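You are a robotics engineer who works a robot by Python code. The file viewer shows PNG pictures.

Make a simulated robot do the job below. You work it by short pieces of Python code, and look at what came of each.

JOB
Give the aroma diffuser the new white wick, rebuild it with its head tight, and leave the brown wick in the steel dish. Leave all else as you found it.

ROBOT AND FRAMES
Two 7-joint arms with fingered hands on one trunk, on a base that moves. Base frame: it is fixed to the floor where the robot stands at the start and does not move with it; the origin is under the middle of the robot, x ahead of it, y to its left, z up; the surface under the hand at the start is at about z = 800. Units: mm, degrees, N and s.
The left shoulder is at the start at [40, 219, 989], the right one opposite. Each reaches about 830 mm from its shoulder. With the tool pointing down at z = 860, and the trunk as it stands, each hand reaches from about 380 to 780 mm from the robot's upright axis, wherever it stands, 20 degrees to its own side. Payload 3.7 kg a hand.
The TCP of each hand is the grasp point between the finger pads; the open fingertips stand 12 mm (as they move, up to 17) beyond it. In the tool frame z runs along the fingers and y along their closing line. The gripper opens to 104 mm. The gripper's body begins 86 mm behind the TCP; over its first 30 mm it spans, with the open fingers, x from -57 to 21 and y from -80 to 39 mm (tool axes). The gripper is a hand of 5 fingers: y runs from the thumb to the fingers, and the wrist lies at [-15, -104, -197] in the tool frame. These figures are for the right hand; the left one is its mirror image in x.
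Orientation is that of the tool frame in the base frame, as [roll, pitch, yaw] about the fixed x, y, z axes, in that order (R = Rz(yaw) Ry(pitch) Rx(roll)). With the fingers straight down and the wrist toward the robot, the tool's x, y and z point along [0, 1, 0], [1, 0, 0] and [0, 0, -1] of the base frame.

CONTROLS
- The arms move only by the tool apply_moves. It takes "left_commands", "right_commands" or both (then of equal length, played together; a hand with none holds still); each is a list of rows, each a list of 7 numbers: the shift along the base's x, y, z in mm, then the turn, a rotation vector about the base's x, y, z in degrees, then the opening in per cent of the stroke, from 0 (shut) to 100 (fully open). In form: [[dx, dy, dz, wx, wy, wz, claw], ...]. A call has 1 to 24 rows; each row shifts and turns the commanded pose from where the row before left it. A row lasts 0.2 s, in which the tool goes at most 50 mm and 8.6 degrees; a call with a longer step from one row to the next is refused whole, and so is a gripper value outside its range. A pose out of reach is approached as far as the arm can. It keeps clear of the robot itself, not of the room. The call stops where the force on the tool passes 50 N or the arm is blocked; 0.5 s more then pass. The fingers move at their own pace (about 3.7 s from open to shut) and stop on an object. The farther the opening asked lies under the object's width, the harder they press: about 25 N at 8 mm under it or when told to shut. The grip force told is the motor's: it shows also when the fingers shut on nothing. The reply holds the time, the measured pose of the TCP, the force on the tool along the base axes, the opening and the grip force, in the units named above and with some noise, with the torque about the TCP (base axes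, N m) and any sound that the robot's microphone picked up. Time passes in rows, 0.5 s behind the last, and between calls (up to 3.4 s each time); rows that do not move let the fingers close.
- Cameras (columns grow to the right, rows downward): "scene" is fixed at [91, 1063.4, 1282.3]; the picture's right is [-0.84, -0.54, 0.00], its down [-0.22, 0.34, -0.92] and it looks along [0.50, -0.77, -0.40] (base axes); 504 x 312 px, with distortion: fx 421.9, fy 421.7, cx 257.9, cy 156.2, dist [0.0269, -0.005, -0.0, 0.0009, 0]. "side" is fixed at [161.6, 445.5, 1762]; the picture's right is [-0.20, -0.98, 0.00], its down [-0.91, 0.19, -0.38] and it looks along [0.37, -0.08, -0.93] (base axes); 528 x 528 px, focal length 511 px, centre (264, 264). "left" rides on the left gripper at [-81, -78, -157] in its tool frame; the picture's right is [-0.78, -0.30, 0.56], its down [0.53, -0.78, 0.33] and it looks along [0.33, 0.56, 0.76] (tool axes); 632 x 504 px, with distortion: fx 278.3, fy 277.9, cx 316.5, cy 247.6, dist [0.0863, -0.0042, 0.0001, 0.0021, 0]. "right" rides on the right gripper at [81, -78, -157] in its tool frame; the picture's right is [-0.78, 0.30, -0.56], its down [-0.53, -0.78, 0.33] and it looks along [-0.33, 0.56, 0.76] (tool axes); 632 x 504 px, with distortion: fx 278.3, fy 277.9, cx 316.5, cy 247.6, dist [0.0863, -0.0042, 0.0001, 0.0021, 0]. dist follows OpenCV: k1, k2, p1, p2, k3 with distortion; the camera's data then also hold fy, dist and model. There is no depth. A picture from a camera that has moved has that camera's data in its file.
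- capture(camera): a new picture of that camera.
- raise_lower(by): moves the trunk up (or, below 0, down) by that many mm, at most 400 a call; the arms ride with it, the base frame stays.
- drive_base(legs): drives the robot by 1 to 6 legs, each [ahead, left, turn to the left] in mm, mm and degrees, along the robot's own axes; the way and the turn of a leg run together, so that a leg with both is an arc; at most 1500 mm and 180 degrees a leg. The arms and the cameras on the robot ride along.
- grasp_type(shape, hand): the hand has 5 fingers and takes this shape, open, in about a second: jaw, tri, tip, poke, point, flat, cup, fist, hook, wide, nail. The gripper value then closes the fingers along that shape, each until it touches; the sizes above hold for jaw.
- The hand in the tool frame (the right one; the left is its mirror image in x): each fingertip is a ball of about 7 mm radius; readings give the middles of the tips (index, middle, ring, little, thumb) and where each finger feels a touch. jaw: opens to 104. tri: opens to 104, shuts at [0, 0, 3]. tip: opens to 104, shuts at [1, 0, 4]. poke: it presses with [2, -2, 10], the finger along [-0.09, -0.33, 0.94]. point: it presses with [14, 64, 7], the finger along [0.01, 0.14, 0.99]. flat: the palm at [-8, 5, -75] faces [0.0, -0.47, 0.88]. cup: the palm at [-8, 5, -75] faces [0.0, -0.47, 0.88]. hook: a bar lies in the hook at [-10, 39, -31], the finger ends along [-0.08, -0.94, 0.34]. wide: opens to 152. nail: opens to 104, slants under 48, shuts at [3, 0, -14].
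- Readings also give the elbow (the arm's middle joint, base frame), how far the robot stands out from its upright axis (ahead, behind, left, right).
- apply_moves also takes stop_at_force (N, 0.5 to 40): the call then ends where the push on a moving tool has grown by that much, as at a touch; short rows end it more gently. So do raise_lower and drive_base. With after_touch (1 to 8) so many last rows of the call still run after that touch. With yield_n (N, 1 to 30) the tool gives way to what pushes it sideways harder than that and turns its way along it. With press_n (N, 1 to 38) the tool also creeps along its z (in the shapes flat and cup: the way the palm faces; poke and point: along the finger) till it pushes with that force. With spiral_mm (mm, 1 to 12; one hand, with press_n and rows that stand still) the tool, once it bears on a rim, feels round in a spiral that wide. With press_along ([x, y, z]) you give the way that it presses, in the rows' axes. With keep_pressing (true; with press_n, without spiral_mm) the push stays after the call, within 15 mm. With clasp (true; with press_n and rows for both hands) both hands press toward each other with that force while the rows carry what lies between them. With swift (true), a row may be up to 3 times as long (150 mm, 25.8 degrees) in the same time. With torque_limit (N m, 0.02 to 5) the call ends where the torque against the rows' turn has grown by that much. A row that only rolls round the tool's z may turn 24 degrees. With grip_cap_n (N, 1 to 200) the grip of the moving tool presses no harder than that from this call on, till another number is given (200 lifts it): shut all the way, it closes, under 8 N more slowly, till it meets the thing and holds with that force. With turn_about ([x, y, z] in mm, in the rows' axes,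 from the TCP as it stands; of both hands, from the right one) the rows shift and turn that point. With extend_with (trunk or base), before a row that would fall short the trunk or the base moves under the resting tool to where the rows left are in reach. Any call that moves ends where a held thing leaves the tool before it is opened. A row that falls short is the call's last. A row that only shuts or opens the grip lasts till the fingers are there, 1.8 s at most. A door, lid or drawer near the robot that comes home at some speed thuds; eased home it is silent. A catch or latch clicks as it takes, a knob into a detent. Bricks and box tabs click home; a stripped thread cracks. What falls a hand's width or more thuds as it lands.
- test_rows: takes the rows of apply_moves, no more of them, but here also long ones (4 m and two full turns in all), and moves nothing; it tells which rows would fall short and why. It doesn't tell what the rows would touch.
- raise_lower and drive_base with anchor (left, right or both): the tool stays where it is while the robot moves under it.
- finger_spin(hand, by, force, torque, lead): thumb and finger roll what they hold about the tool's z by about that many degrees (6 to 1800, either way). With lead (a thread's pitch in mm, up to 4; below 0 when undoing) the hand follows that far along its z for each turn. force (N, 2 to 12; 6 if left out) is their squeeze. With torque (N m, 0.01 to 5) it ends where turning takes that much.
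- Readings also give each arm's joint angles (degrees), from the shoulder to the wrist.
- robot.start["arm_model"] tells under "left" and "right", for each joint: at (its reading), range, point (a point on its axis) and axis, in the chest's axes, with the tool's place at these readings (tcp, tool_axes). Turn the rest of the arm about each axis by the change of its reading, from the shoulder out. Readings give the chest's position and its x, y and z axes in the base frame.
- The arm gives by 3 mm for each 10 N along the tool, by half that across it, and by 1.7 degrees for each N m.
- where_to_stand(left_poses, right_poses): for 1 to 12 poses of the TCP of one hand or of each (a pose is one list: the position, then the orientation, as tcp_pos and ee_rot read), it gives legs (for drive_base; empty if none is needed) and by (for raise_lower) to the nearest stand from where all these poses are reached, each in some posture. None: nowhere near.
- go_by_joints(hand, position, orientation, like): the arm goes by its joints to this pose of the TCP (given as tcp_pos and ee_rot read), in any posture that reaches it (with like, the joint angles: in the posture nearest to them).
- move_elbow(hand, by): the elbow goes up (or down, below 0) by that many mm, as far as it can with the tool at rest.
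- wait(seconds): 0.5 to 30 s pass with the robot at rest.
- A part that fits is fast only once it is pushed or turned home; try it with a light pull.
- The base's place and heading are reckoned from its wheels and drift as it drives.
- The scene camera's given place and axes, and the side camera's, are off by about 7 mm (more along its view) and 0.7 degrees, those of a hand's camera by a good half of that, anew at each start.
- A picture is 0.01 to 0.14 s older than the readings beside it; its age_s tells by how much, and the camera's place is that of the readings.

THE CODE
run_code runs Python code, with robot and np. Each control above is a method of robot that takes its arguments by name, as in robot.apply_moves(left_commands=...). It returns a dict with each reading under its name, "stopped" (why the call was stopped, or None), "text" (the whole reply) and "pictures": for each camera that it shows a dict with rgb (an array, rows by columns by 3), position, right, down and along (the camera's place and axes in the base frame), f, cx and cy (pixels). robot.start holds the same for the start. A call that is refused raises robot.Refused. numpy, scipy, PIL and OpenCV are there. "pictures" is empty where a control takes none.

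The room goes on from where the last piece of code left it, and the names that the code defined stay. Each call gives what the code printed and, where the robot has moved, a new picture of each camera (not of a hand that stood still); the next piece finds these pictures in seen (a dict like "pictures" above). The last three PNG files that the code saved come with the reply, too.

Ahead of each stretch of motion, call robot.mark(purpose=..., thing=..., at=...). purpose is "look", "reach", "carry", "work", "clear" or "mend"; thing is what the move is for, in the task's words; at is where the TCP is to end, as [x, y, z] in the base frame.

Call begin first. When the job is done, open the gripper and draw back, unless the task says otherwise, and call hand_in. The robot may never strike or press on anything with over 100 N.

Request:
begin()

```text
The code runs in /workdir/runs/start0.
clock: 0.0
left_tcp_pos: [351.1, 425.1, 1051.6]
left_ee_rot: [-179.9, 0.0, 90.0]
left_force: [0.3, 0.9, 0.2]
left_moment: [0.01, 0.02, -0.01]
left_width: 103.7
left_finger_force: 0.0
left_shape: jaw
left_fingertips: [[-6.0, 57.8, 2.8], [10.4, 58.4, 4.0], [27.7, 60.2, -0.2], [42.7, 57.4, -19.1], [-0.1, -58.9, 1.5]]
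left_joint angles: [27.5, 112.0, 8.5, 106.3, 110.4, -82.4, 18.4]
left_elbow: [-0.9, 512.9, 1104.9]
right_tcp_pos: [421.4, 62.0, 1041.8]
right_ee_rot: [-179.9, 0.1, 90.0]
right_force: [0.7, -0.1, 0.4]
right_moment: [-0.02, 0.02, -0.01]
right_width: 103.7
right_finger_force: 0.1
right_shape: jaw
right_fingertips: [[5.5, 58.6, 2.6], [-10.5, 58.4, 4.1], [-28.1, 59.4, 0.3], [-43.1, 56.3, -19.2], [-0.5, -59.5, 1.4]]
right_joint angles: [122.8, 7.1, -78.7, 90.8, -94.1, 100.8, -97.0]
right_elbow: [303.3, -239.7, 1164.6]
trunk travel left (down, up): [-226.0, 245.0]
robot x, y, heading: [0.1, -1.6, -0.1]
stands out: [497.0, 428.0, 587.0, 296.0]
chest position: [0.9, 1.6, 988.5]
chest axes: [[1.0, 0.0, -0.0003], [0.0, 1.0, -0.0022], [0.0003, 0.0022, 1.0]]
at 0 s; pictures: scene, right, left, side
```

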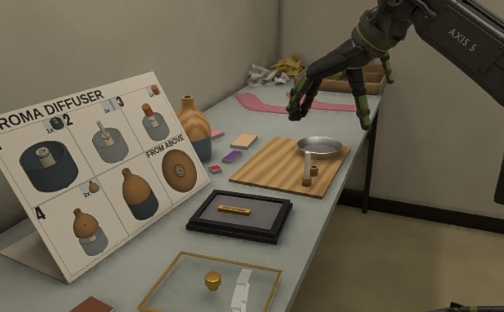

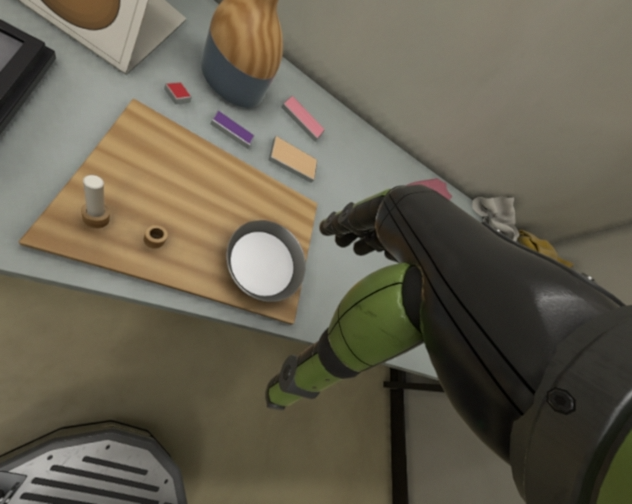

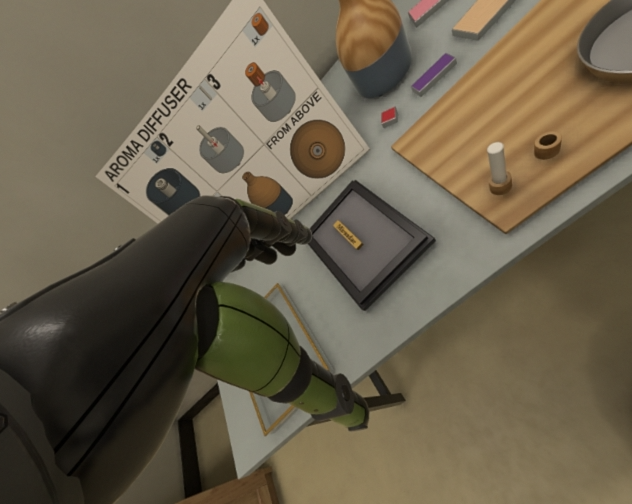

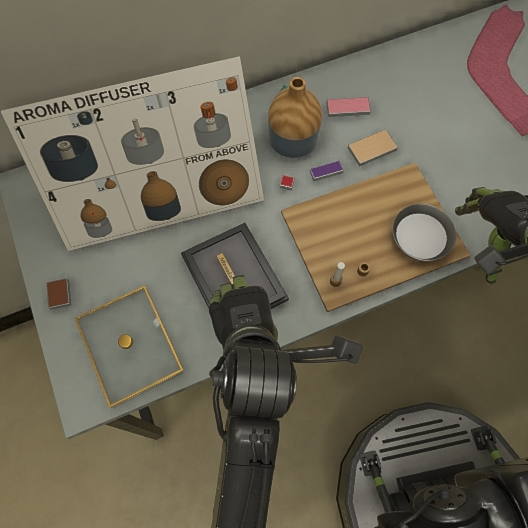

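```python
from PIL import Image
import cv2
print(robot.start.keys())
P=robot.start['pictures']
for k,v in P.items():
    print(k,{a:(b if a!='rgb' else b.shape) for a,b in v.items()})
def crop(p,box,s,name):
    im=Image.fromarray(p['rgb'] if isinstance(p,dict) else p).crop(box)
    im=im.resize((int(im.width*s),int(im.height*s)),Image.BICUBIC); im.save(name)
crop(P['side'],(0,50,280,260),4.5,'a.png')
crop(P['scene'],(0,60,240,290),5,'b.png')
crop(P['left'],(90,0,430,240),4,'c.png')
print(robot.start['arm_model'])
```

```text
dict_keys(['stopped', 'text', 'clock', 'left_tcp_pos', 'left_ee_rot', 'left_force', 'left_moment', 'left_width', 'left_finger_force', 'left_shape', 'left_fingertips', 'left_joint angles', 'left_elbow', 'right_tcp_pos', 'right_ee_rot', 'right_force', 'right_moment', 'right_width', 'right_finger_force', 'right_shape', 'right_fingertips', 'right_joint angles', 'right_elbow', 'trunk travel left (down, up)', 'robot x, y, heading', 'stands out', 'chest position', 'chest axes', 'pictures', 'arm_model'])
scene {'position': array([  91. , 1063.4, 1282.3]), 'right': array([-0.8389, -0.5442,  0.    ]), 'down': array([-0.2173,  0.335 , -0.9168]), 'along': array([ 0.4989, -0.7691, -0.3993]), 'f': 421.9, 'cx': 257.9, 'cy': 156.2, 'fy': 421.7, 'dist': array([ 0.0269, -0.005 , -0.    ,  0.0009,  0.    ]), 'model': 'radial', 'age_s': 0.099, 'rgb': (312, 504, 3)}
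right {'position': array([ 342.2,  141.3, 1199.1]), 'right': array([ 0.2954, -0.7767,  0.5564]), 'down': array([-0.7777, -0.5338, -0.3322]), 'along': array([ 0.5549, -0.3346, -0.7617]), 'f': 278.3, 'cx': 316.5, 'cy': 247.6, 'fy': 277.9, 'dist': array([ 0.0863, -0.0042,  0.0001,  0.0021,  0.    ]), 'model': 'radial', 'age_s': 0.124, 'rgb': (504, 632, 3)}
left {'position': array([ 273.4,  344.8, 1208.5]), 'right': array([-0.2965, -0.7763, -0.5564]), 'down': array([-0.7766,  0.535 , -0.3326]), 'along': array([ 0.5558,  0.3334, -0.7615]), 'f': 278.3, 'cx': 316.5, 'cy': 247.6, 'fy': 277.9, 'dist': array([ 0.0863, -0.0042,  0.0001,  0.0021,  0.    ]), 'model': 'radial', 'age_s': 0.107, 'rgb': (504, 632, 3)}
side {'position': array([ 161.6,  445.5, 1762. ]), 'right': array([-0.202 , -0.9794,  0.    ]), 'down': array([-0.9066,  0.187 , -0.3783]), 'along': array([ 0.3705, -0.0764, -0.9257]), 'f': 510.9, 'cx': 264.0, 'cy': 264.0, 'age_s': 0.124, 'rgb': (528, 528, 3)}
{'left': {'at': [27.46, 112.03, 8.46, 106.33, 110.4, -82.42, 18.4], 'range': [[-66.0, 170.0], [-23.0, 147.0], [-147.0, 147.0], [2.0, 144.0], [-164.0, 164.0], [-115.0, 115.0], [-172.0, 172.0]], 'point': [[39.7, 148.5, 0.9], [39.7, 217.0, 1.1], [23.3, 305.1, 32.9], [1.1, 509.7, 118.8], [80.2, 497.7, 171.6], [245.5, 435.0, 263.1], [278.7, 435.2, 219.2]], 'axis': [[0.0, -1.0, -0.0022], [0.8872, -0.001, 0.4614], [0.173, -0.9263, -0.3347], [0.5536, 0.3726, -0.7448], [-0.8304, 0.3146, -0.4599], [-0.2519, -0.9482, -0.1936], [-0.6022, -0.003, 0.7983]], 'slides': [False, False, False, False, False, False, False], 'tcp': [350.1, 420.8, 65.9], 'tool_axes': [[-0.0001, 1.0, 0.0037], [1.0, 0.0001, 0.0005], [0.0005, 0.0037, -1.0]]}, 'right': {'at': [122.78, 7.12, -78.7, 90.82, -94.1, 100.76, -97.05], 'range': [[-66.0, 170.0], [-23.0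, 147.0], [-147.0, 147.0], [2.0, 144.0], [-164.0, 164.0], [-115.0, 115.0], [-172.0, 172.0]], 'point': [[39.7, -152.8, 0.3], [39.7, -221.3, 0.1], [119.1, -233.2, 51.2], [304.2, -241.5, 175.2], [319.4, -152.4, 207.1], [316.2, 41.5, 251.9], [349.4, 41.7, 208.0]], 'axis': [[0.0, -1.0, -0.0022], [0.5417, 0.0018, -0.8406], [0.8341, -0.125, 0.5372], [-0.5516, -0.1963, 0.8107], [-0.016, 0.9742, 0.225], [-0.7924, 0.1249, -0.5971], [0.602, 0.0026, -0.7985]], 'slides': [False, False, False, False, False, False, False], 'tcp': [420.7, 57.2, 54.7], 'tool_axes': [[0.0002, 1.0, 0.0035], [1.0, -0.0002, 0.0003], [0.0003, 0.0035, -1.0]]}}
at 0 s; pictures: a.png, b.png, c.png
```

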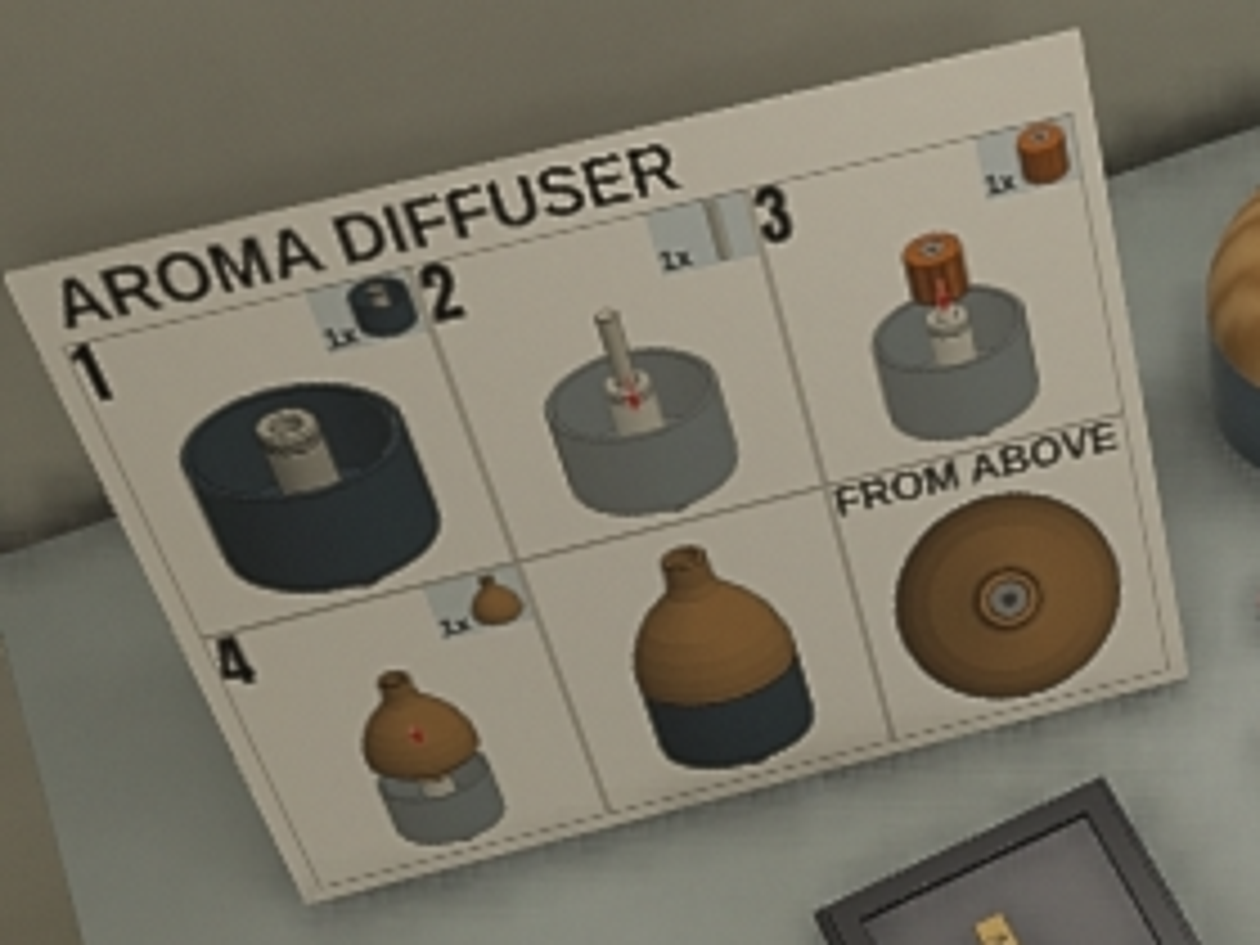

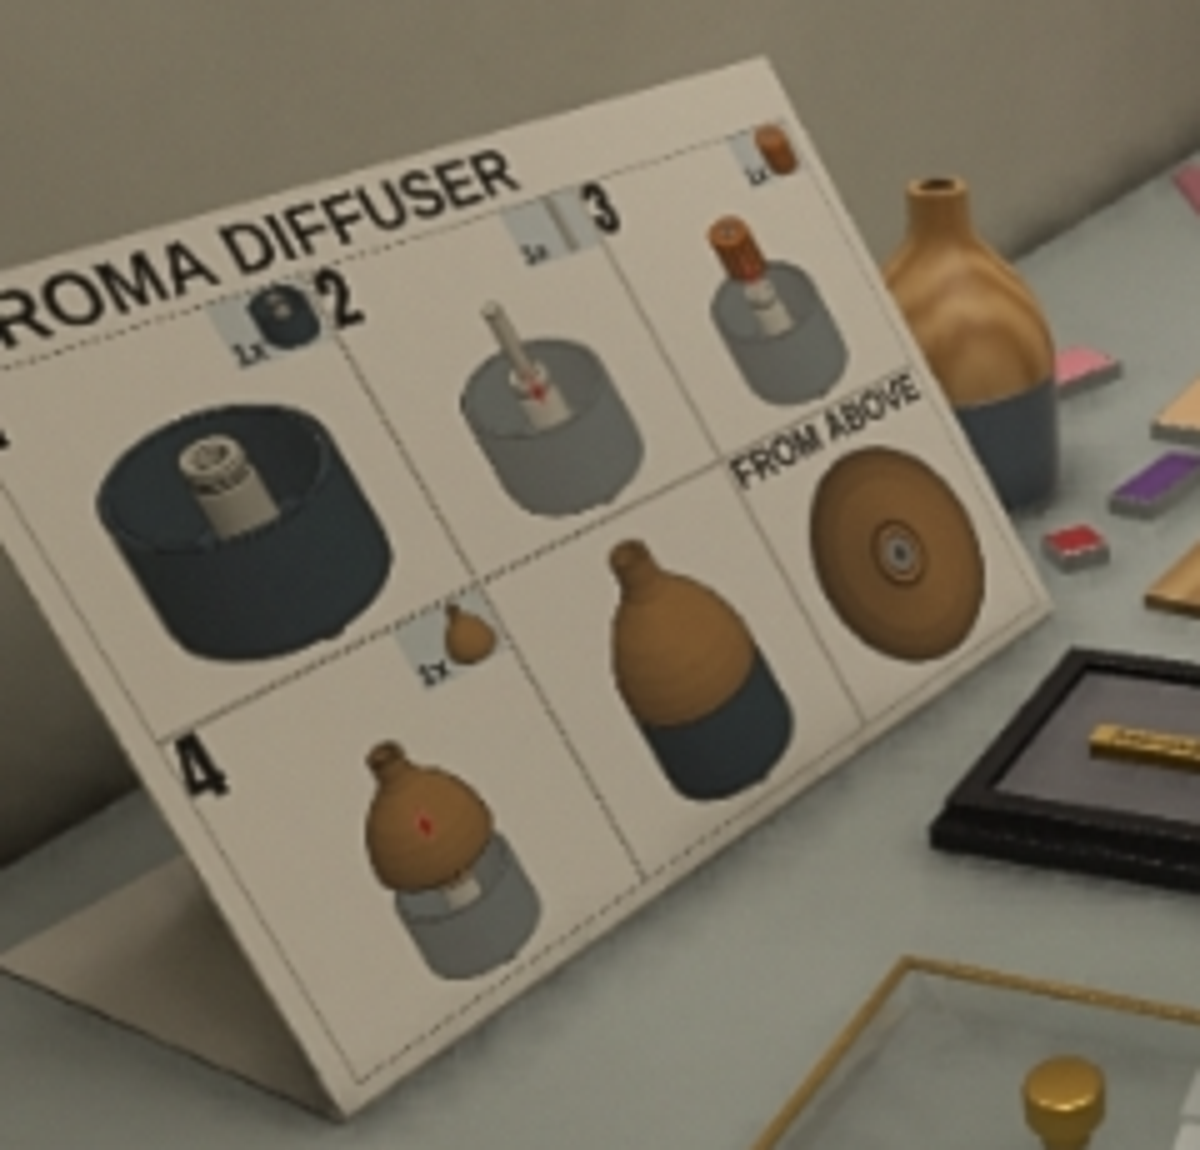

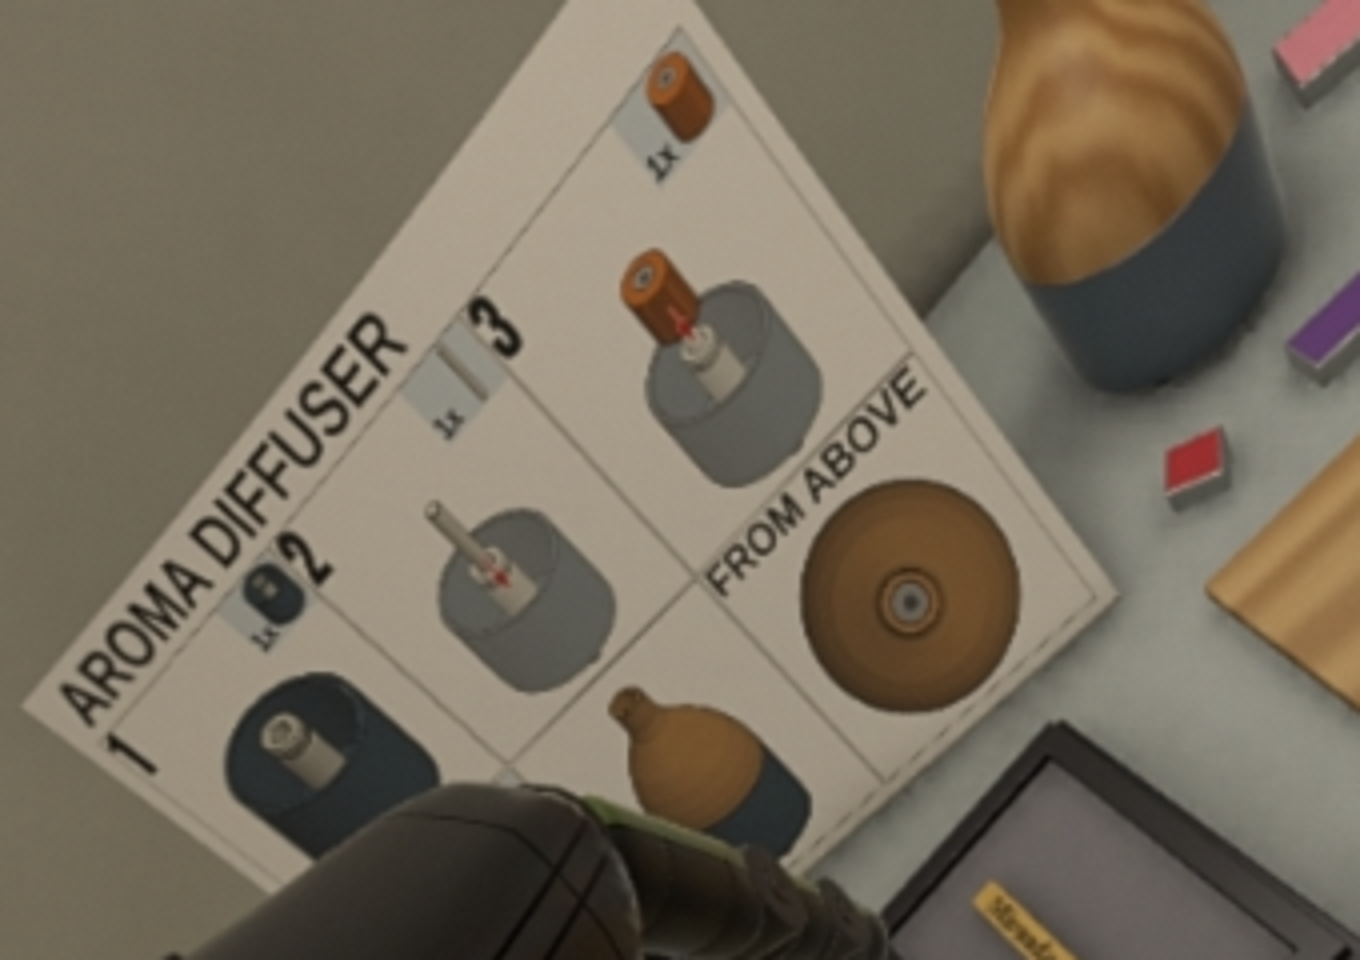

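```python
def cap(cam,n=1):
    ps=[robot.capture(camera=cam)['pictures'][cam] for i in range(n)]
    p=dict(ps[-1]); p['rgb']=np.clip(np.mean([q['rgb'].astype(float) for q in ps],0)+.5,0,255).astype(np.uint8)
    for k in ['position','right','down','along']:
        p[k]=np.mean([q[k] for q in ps],0)
    return p
P0={c:cap(c,6) for c in ['side','scene','left','right']}
from PIL import ImageDraw
def crop(p,box,s,name,grid=10,pts=None,gain=1.0):
    a=p['rgb'] if isinstance(p,dict) else p
    if gain!=1: a=np.clip(255*(a/255.)**(1/gain),0,255).astype(np.uint8)
    im=Image.fromarray(a).crop(box)
    im=im.resize((int(im.width*s),int(im.height*s)),Image.BICUBIC)
    d=ImageDraw.Draw(im)
    if grid:
        for u in range((box[0]//grid+1)*grid,box[2],grid):
            X=(u-box[0]+.5)*s; d.line([(X,0),(X,8)],fill=(255,255,0)); d.text((X+2,8),str(u),fill=(255,255,0))
            for v in range((box[1]//grid+1)*grid,box[3],grid):
                Y=(v-box[1]+.5)*s; d.ellipse([X-1,Y-1,X+1,Y+1],fill=(0,255,255))
        for v in range((box[1]//grid+1)*grid,box[3],grid):
            Y=(v-box[1]+.5)*s; d.line([(0,Y),(8,Y)],fill=(255,255,0)); d.text((10,Y-5),str(v),fill=(255,255,0))
    if pts is not None:
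        for (u,v) in pts:
            X=(u-box[0]+.5)*s;Y=(v-box[1]+.5)*s; d.ellipse([X-1.2,Y-1.2,X+1.2,Y+1.2],fill=(255,0,0))
    im.save(name); return im
crop(P0['side'],(250,60,480,320),5,'a.png',20)
crop(P0['right'],(10,0,340,330),4,'b.png',20)
crop(P0['left'],(320,0,632,250),4,'c.png',20)
print(robot.capture(camera='side')['text'])
```

```text
taken
at 0 s; pictures: a.png, b.png, c.png
```

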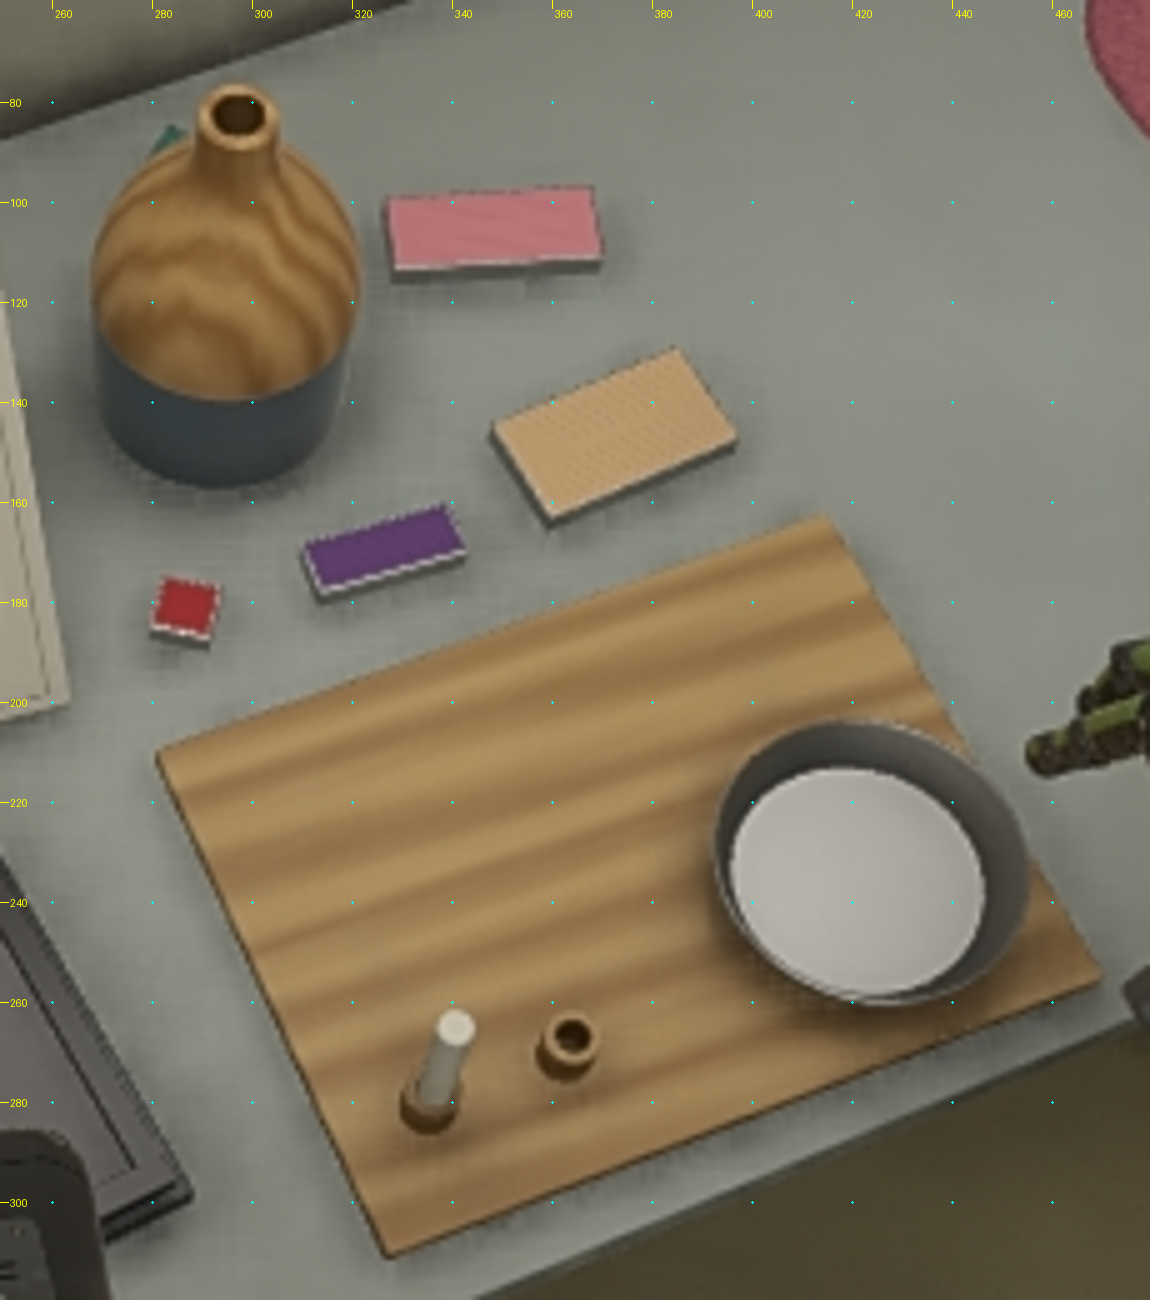

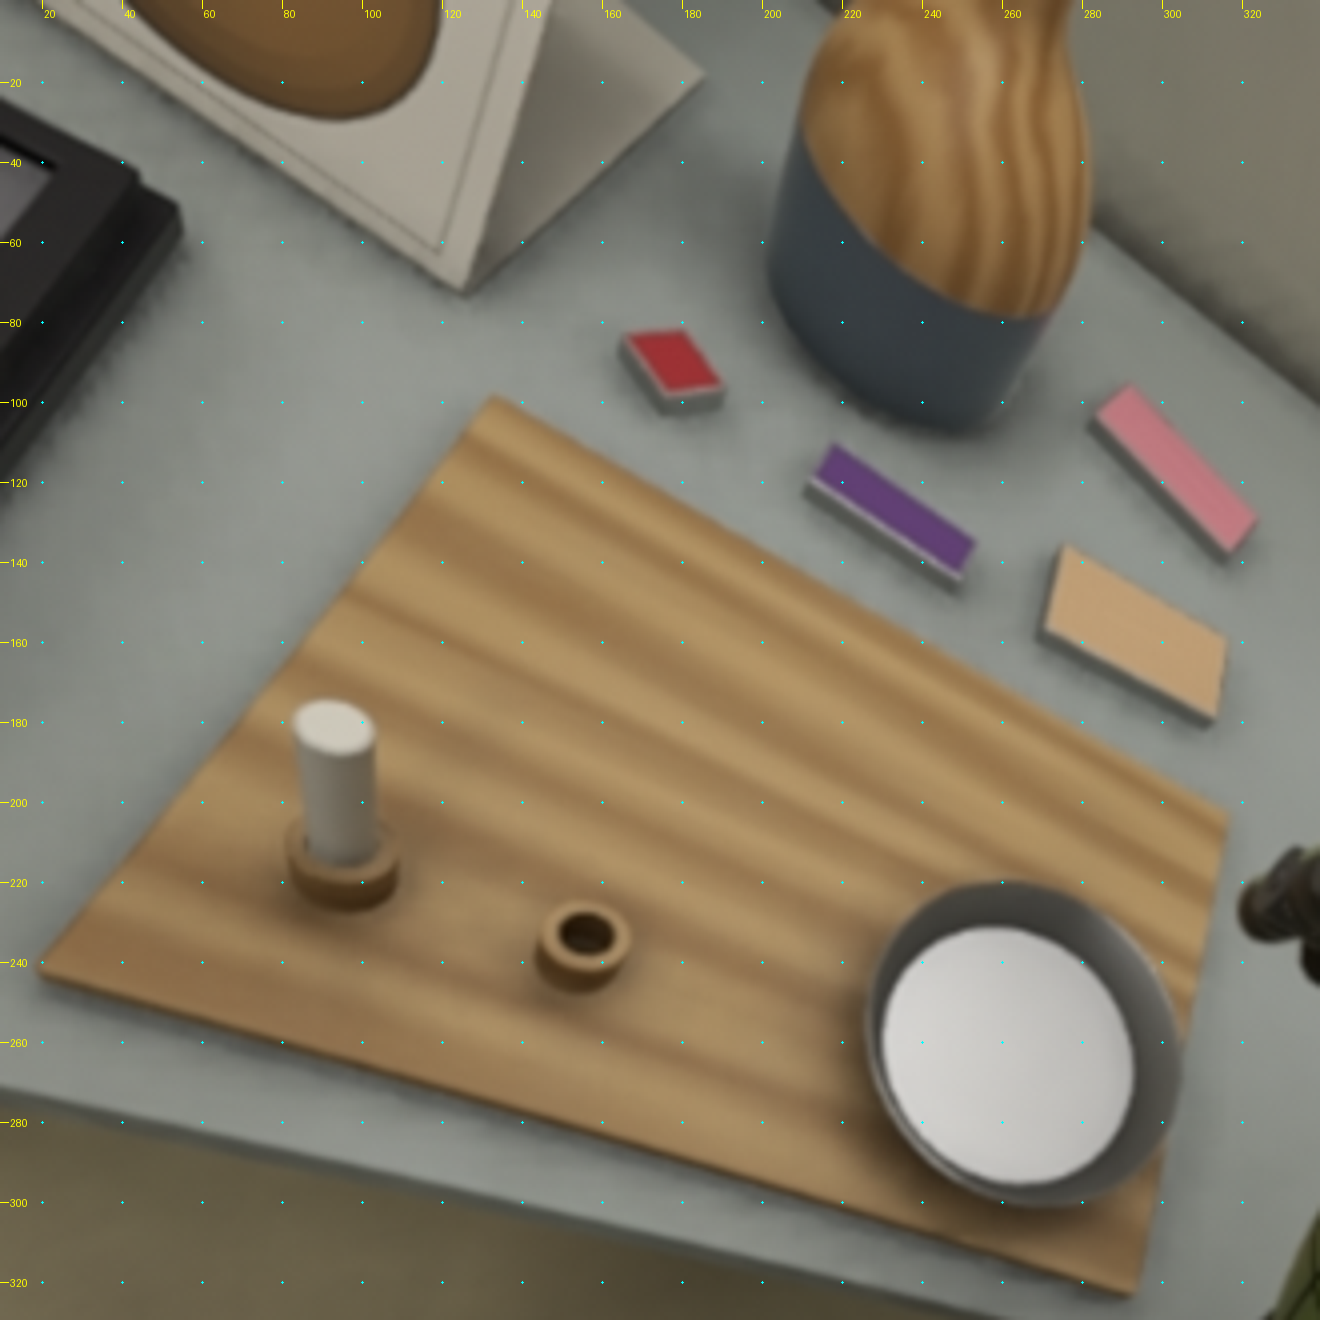

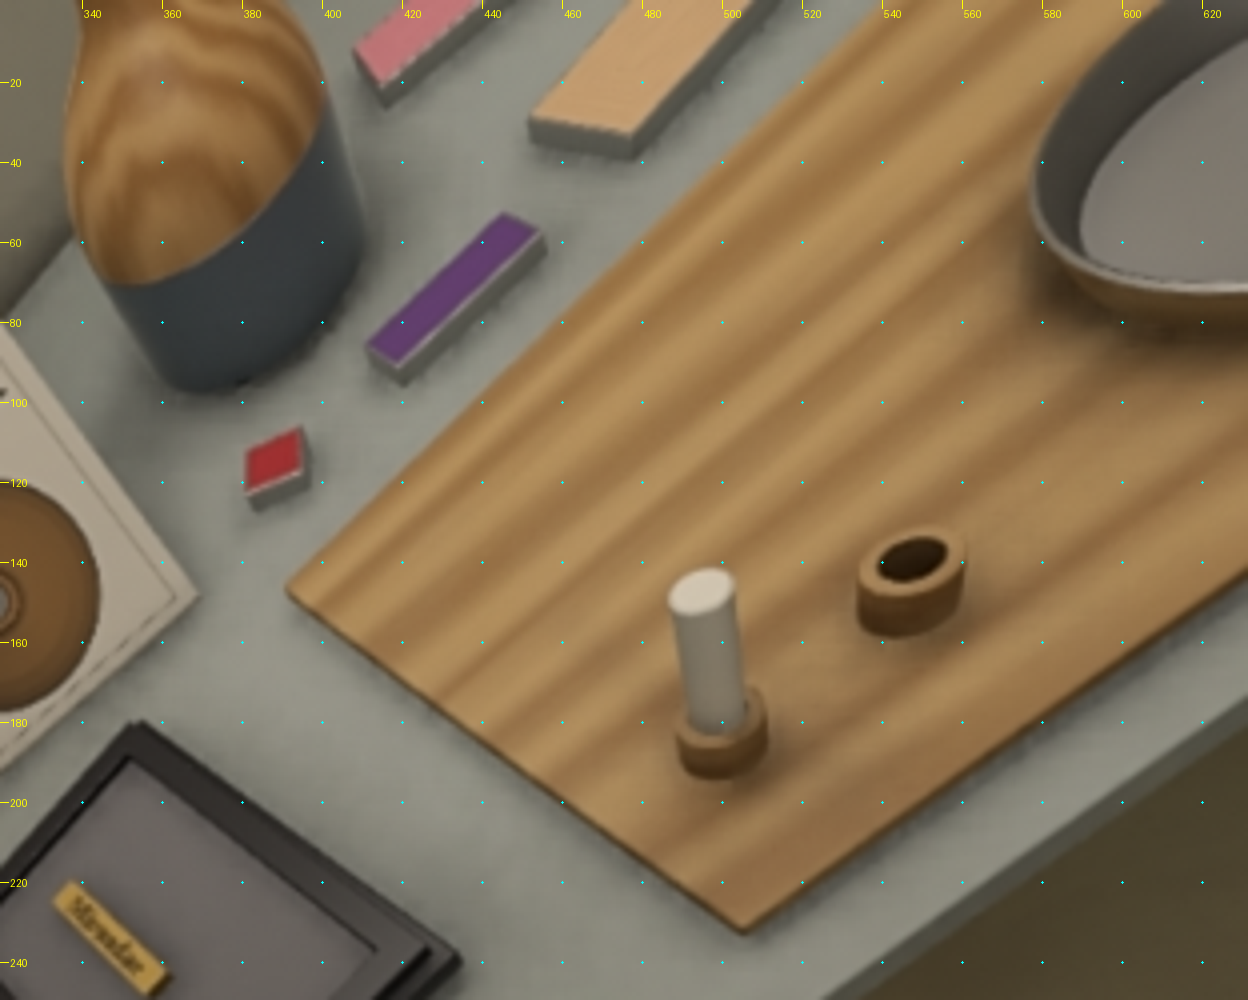

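```python
from scipy.spatial.transform import Rotation as Rot
from scipy.optimize import least_squares
np.set_printoptions(precision=2,suppress=True,linewidth=160)
def KD(p):
    K=np.array([[p['f'],0,p['cx']],[0,p.get('fy',p['f']),p['cy']],[0,0,1.]])
    return K,np.array(p.get('dist',np.zeros(5)),float)
def camR(p):
    M=np.array([p['right'],p['down'],p['along']]).T
    U,_,V=np.linalg.svd(M); return U@V
def ray(p,uv):
    K,D=KD(p)
    x=cv2.undistortPoints(np.array([[uv]],float),K,D)[0,0]
    d=camR(p)@np.array([x[0],x[1],1]); return np.array(p['position']),d/np.linalg.norm(d)
def proj(p,X):
    X=np.atleast_2d(np.array(X,float)); K,D=KD(p)
    Xc=(X-p['position'])@camR(p)
    return cv2.projectPoints(Xc,np.zeros(3),np.zeros(3),K,D)[0][:,0,:]
def onz(p,uv,z):
    o,d=ray(p,uv); return o+d*(z-o[2])/d[2]
def tri(obs):
    A=np.zeros((3,3));b=np.zeros(3)
    for p,uv in obs:
        o,d=ray(p,uv); M=np.eye(3)-np.outer(d,d);A+=M;b+=M@o
    X=np.linalg.solve(A,b)
    return X,[np.round(proj(p,X)[0]-uv,1) for p,uv in obs]
def S(x,y): return (250+x/5-.5,60+y/5-.5)
def Rr(x,y): return (10+x/4-.5,y/4-.5)
def L(x,y): return (320+x/4-.5,y/4-.5)
feats={
'wicktop':dict(side=S(456,1027),right=Rr(334,727),left=L(702,591)),
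'sock':dict(side=S(572,1038),right=Rr(586,934),left=L(912,559)),
'bFL':dict(side=S(157,753),right=Rr(493,394),left=L(286,589)),
'bNL':dict(side=S(388,1255),right=Rr(38,970),left=L(744,930)),
'bFR':dict(side=S(826,513),right=Rr(1229,814)),
'bNR':dict(side=S(1103,977),right=Rr(1136,1296)),
'red':dict(side=S(187,606),right=Rr(673,361),left=L(274,459)),
'purple':dict(side=S(384,548),right=Rr(895,508),left=L(454,289)),
'tanNL':dict(side=S(553,516),right=Rr(1043,625),left=L(633,132)),
'tanFL':dict(side=S(494,424),right=Rr(1065,546),left=L(531,116)),
'card':dict(side=S(69,700),right=Rr(463,293),left=L(199,595)),
}
for k,f in feats.items():
    print(k,*tri([(P0[c],uv) for c,uv in f.items()]), tri([(P0[c],uv) for c,uv in f.items() if c!='side'])[0] if len(f)>2 else '')
crop(P0['scene'],(160,80,380,220),6,'a.png',20)
```

```text
wicktop [474.66 241.48 903.61] [array([-1.4,  0.6]), array([0. , 2.2]), array([ 0.4, -3. ])] [475.76 242.91 900.82]
sock [483.91 183.89 843.01] [array([-1.3,  0.3]), array([-0.2,  2.2]), array([ 0.1, -2.5])] [485.15 184.83 840.27]
bFL [648.9  312.03 820.11] [array([-1.4,  0.8]), array([-0.1,  1.4]), array([ 0.4, -2.3])] [652.75 314.55 814.84]
bNL [419.94 270.95 816.99] [array([-1.4,  0.6]), array([-1.3,  2.8]), array([-0. , -3.2])] [421.18 272.88 811.61]
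bFR [698.27   8.1  830.85] [array([-1.3,  1. ]), array([1.8, 0.1])] 
bNR [431.83  24.89 947.82] [array([-0. ,  0.1]), array([ 0.1, -0.1])] 
red [711.97 285.28 824.68] [array([-1.3,  1.1]), array([0.8, 0.7]), array([ 0.4, -1.8])] [713.51 287.17 821.93]
purple [721.76 196.53 826.16] [array([-1.2,  1.2]), array([0.9, 1.5]), array([-0.6, -2. ])] [719.22 198.16 826.99]
tanNL [722.91 122.44 826.13] [array([-1.7,  1.2]), array([1.3, 1.1]), array([ 0.1, -2.1])] [719.85 125.06 827.44]
tanFL [776.7  133.15 822.23] [array([-1.6,  1. ]), array([1., 1.]), array([ 0.2, -1.8])] [774.49 135.33 822.86]
card [683.39 342.21 815.09] [array([-1.3,  0.9]), array([0.2, 0.6]), array([ 0.6, -1.8])] [687.4  345.02 809.89]
at 0 s; pictures: a.png
```

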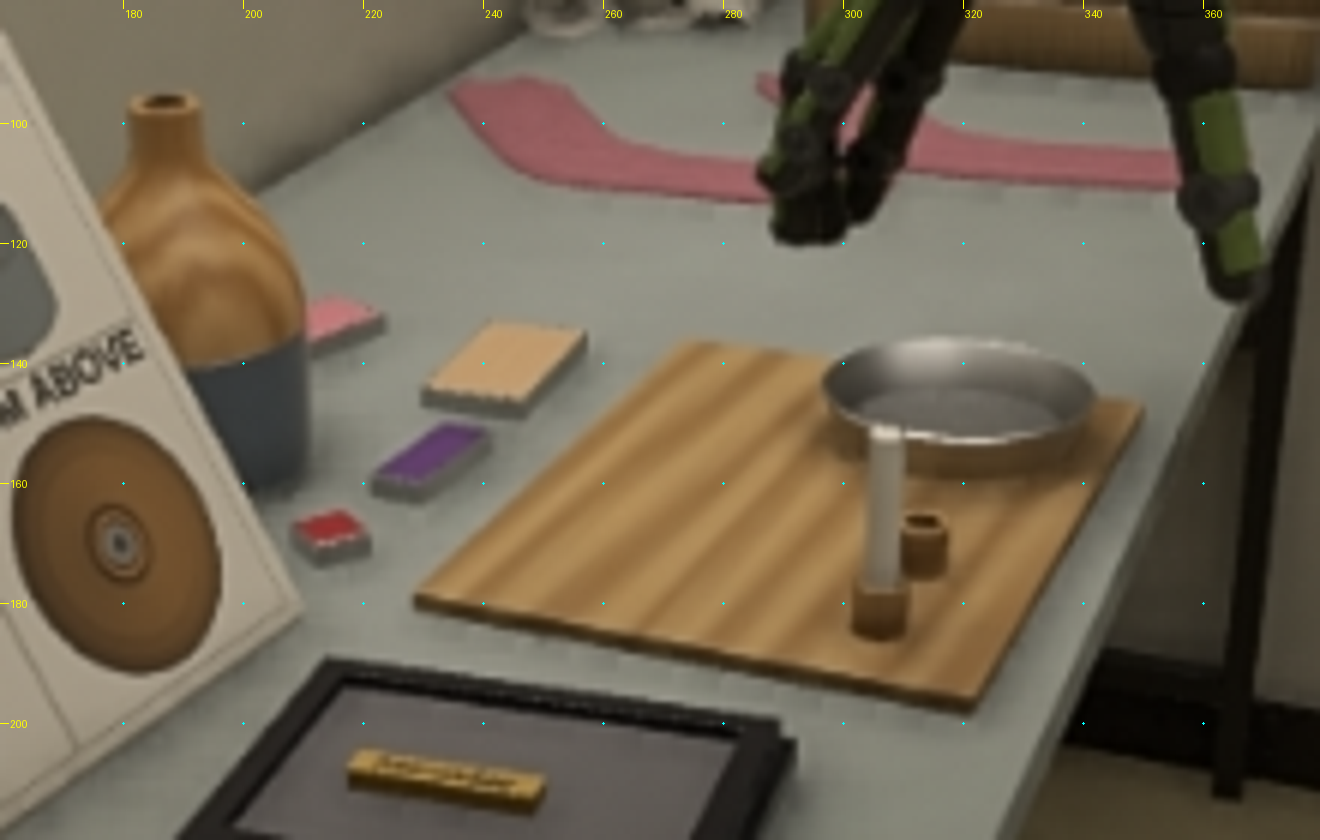

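```python
def C(x,y): return (160+x/6-.5,80+y/6-.5)
feats['wicktop']['scene']=C(887,432); feats['sock']['scene']=C(925,520); feats['bFL']['scene']=C(414,596); feats['bNL']['scene']=C(974,699)
feats['bFR']['scene']=C(684,340); feats['bNR']['scene']=C(1144,401); feats['red']['scene']=C(331,526); feats['purple']['scene']=C(432,453)
feats['tanNL']['scene']=C(524,399); feats['tanFL']['scene']=C(422,391); feats['card']['scene']=C(303,610)
feats['neck']=dict(side=S(238,116),scene=C(165,101))
def toolR(r,h): return Rot.from_euler('xyz',r[h+'_ee_rot'],degrees=True).as_matrix()
def tips(r,h): return np.array(r[h+'_tcp_pos'])+np.array(r[h+'_fingertips'])@toolR(r,h).T
st=robot.start
T=np.vstack([tips(st,'left'),tips(st,'right')])
ims=[crop(P0['side'],(440,170,528,300),6,'a.png',10,proj(P0['side'],T),1.5),
crop(P0['scene'],(270,60,390,140),6,'a.png',10,proj(P0['scene'],T),1.5)]
def cat(ims,name):
    W=sum(i.width for i in ims);H=max(i.height for i in ims);o=Image.new('RGB',(W,H));x=0
    for i in ims:o.paste(i,(x,0));x+=i.width
    o.save(name)
cat(ims,'a.png')
cat([crop(P0['right'],(250,190,400,420),4,'b.png',20,proj(P0['right'],T[5:]),1.5),crop(P0['left'],(230,200,380,440),4,'b.png',20,proj(P0['left'],T[:5]),1.5)],'b.png')
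print(proj(P0['side'],T),proj(P0['scene'],T),proj(P0['right'],T[5:]),proj(P0['left'],T[:5]))
```

```text
[[247.67 291.58]
 [236.71 293.6 ]
 [224.75 293.78]
 [213.8  293.3 ]
 [259.46 369.97]
 [455.52 210.24]
 [464.74 209.  ]
 [475.84 205.34]
 [490.41 199.28]
 [486.28 276.94]] [[305.33 116.25]
 [300.67 119.32]
 [295.11 119.51]
 [292.68 111.39]
 [368.36 128.52]
 [344.19  78.16]
 [346.68  77.52]
 [349.08  74.66]
 [353.11  66.11]
 [392.33  83.19]] [[327.74 229.37]
 [341.46 241.01]
 [360.42 249.88]
 [390.27 254.92]
 [279.94 391.03]] [[305.27 232.15]
 [290.69 243.2 ]
 [271.49 251.01]
 [242.13 256.1 ]
 [353.24 393.74]]
at 0 s; pictures: a.png, b.png
```

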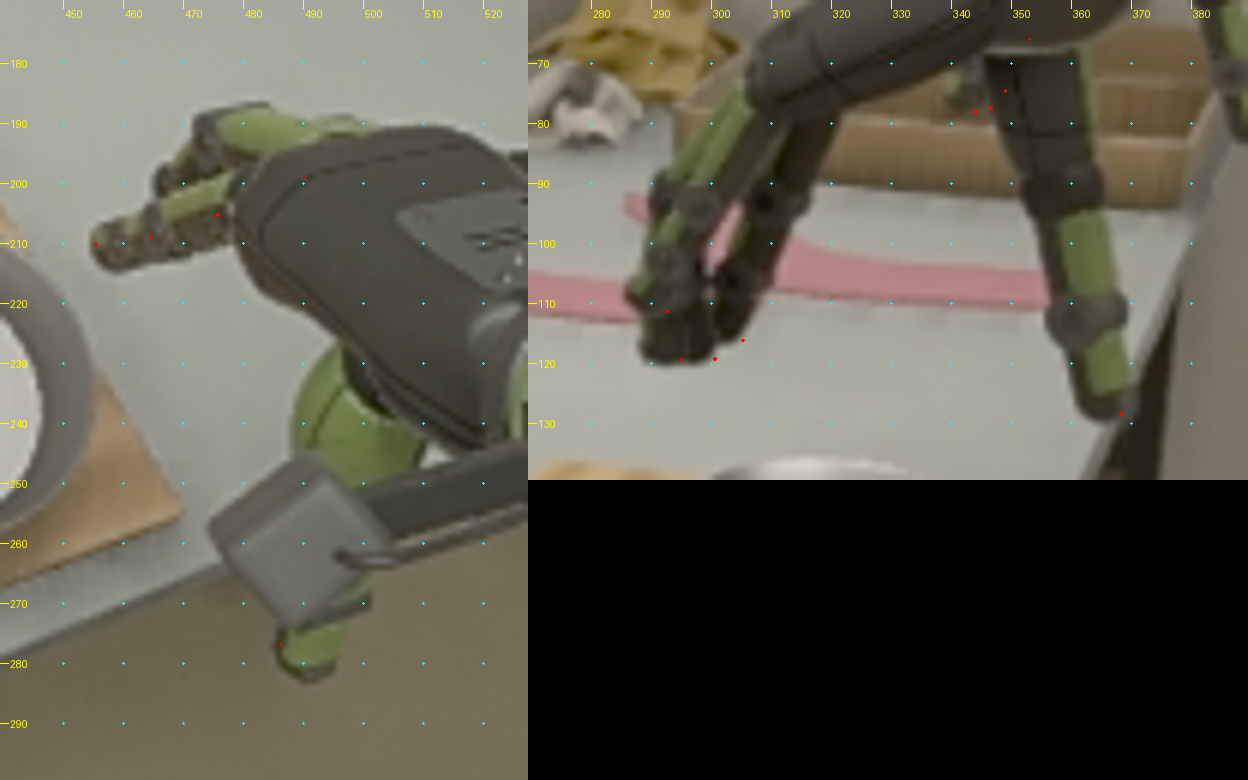

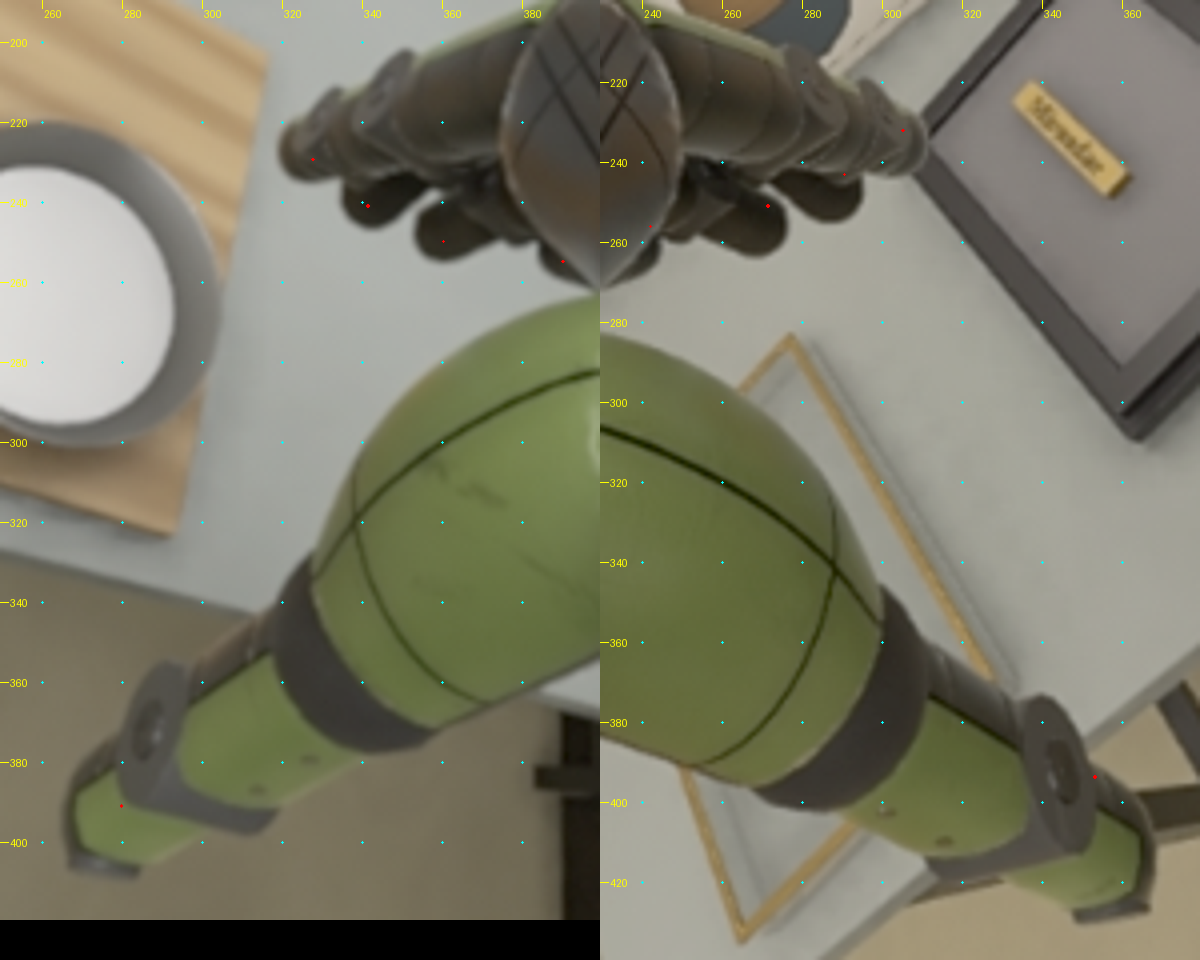

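```python
CAMS=['side','scene','left','right']
for c in CAMS: P0[c]['cam']=c
corr={c:np.zeros(6) for c in CAMS}
def fix(p,cr=None):
    cr=corr[p['cam']] if cr is None else cr
    R=camR(p); q=dict(p); q['position']=np.array(p['position'])+R@cr[:3]
    R2=R@Rot.from_rotvec(cr[3:],degrees=True).as_matrix()
    q['right'],q['down'],q['along']=R2.T; return q
OBS=[] # (pic, featname, uv, sigma)
for k,f in feats.items():
    for c,uv in f.items(): OBS.append((P0[c],k,np.array(uv),0.4 if k in('wicktop','sock','red','purple','neck') else 0.6))
nomR=np.array([[6,59,3],[-11,59,4],[-28,60,0],[-43,57,-19],[0,-60,2.]])
KN=[(P0['side'],T[5],(459,210.3),0.8),(P0['side'],T[9],(490.5,278),1.0),(P0['scene'],T[0],(302,112.8),0.8),(P0['scene'],T[4],(365,125.3),0.8),(P0['scene'],T[5],(341.8,75),1.0),
(P0['right'],T[5],(326.5,227.3),1.0),(P0['right'],T[6],(342.5,238.7),1.0),(P0['right'],T[7],(360.5,247.3),1.0),
(P0['left'],T[0],(303.3,235.5),1.0),(P0['left'],T[1],(287.5,247),1.0),(P0['left'],T[2],(268.8,255.8),1.0)]
EXTRA=[lambda F:[(F[k][2]-F['bFL'][2])/0.3 for k in('bNL','bFR','bNR')]+[(F['tanNL'][2]-F['tanFL'][2])/.3]]
def bundle(verbose=True):
    global F
    names=sorted({o[1] for o in OBS})
    X0=[tri([(fix(o[0]),o[2]) for o in OBS if o[1]==n])[0] for n in names]
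    def res(x):
        cr={c:x[6*i:6*i+6] for i,c in enumerate(CAMS)}
        F={n:x[24+3*i:27+3*i] for i,n in enumerate(names)}
        r=[]; cache={}
        def fx(p):
            if id(p) not in cache: cache[id(p)]=fix(p,cr[p['cam']])
            return cache[id(p)]
        for p,n,uv,s in OBS: r+=list((proj(fx(p),F[n])[0]-uv)/s)
        for p,X,uv,s in KN: r+=list((proj(fx(p),X)[0]-uv)/s)
        for c in CAMS:
            k=1 if c in('side','scene') else .55
            r+=list(cr[c]/(k*np.array([4.5,4.5,7,.45,.45,.45])))
        for e in EXTRA: r+=list(e(F))
        return np.array(r)
    s=least_squares(res,np.concatenate([corr[c] for c in CAMS]+X0),loss='soft_l1',f_scale=2)
    cov=np.linalg.inv(s.jac.T@s.jac); sd=np.sqrt(np.diag(cov))
    for i,c in enumerate(CAMS):
        corr[c]=s.x[6*i:6*i+6]
        if verbose: print(c,corr[c])
    F={n:s.x[24+3*i:27+3*i] for i,n in enumerate(names)}
    if verbose:
        for i,n in enumerate(names): print(n,F[n],sd[24+3*i:27+3*i])
        r=res(s.x); print('rms',np.sqrt(np.mean(r[:2*len(OBS)]**2)),'known',r[2*len(OBS):2*len(OBS)+2*len(KN)])
        for i,o in enumerate(OBS):
            if np.abs(r[2*i:2*i+2]).max()>2.2: print('  out',i,o[0]['cam'],o[1],r[2*i:2*i+2])
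bundle()
```

```text
side [-1.57 -1.74  0.02 -0.1  -0.27 -0.06]
scene [ 3.93  3.29  1.4  -0.08  0.1   0.47]
left [ 1.92 -3.39  7.02 -0.06 -0.15  0.01]
right [ 0.11  0.77  1.57 -0.25  0.04  0.15]
bFL [657.67 314.45 808.98] [2.01 1.01 2.1 ]
bFR [713.75   1.7  808.97] [2.41 1.73 2.13]
bNL [424.08 272.74 808.96] [1.11 0.89 2.09]
bNR [479.43 -40.23 809.  ] [1.46 1.71 2.12]
card [691.94 344.63 804.82] [2.24 1.09 2.42]
neck [835.82 247.59 977.27] [2.96 1.52 2.29]
purple [732.7  196.86 813.64] [2.4  1.06 2.42]
red [721.55 287.15 813.58] [2.25 0.96 2.28]
sock [489.35 184.44 833.43] [1.2  0.84 1.95]
tanFL [785.85 133.1  812.02] [2.89 1.36 2.59]
tanNL [734.79 120.73 812.09] [2.62 1.35 2.59]
wicktop [479.41 243.02 896.03] [1.11 0.71 1.59]
rms 0.46305178983648915 known [ 0.45  0.25 -0.31 -0.57  0.12  0.71  0.13 -0.41 -0.48  0.48  0.95 -0.26 -1.2   0.06 -0.1   0.35 -0.14  0.22  0.71  0.   -0.34 -0.8 ]
at 0 s; pictures: none, as the robot has not moved
```

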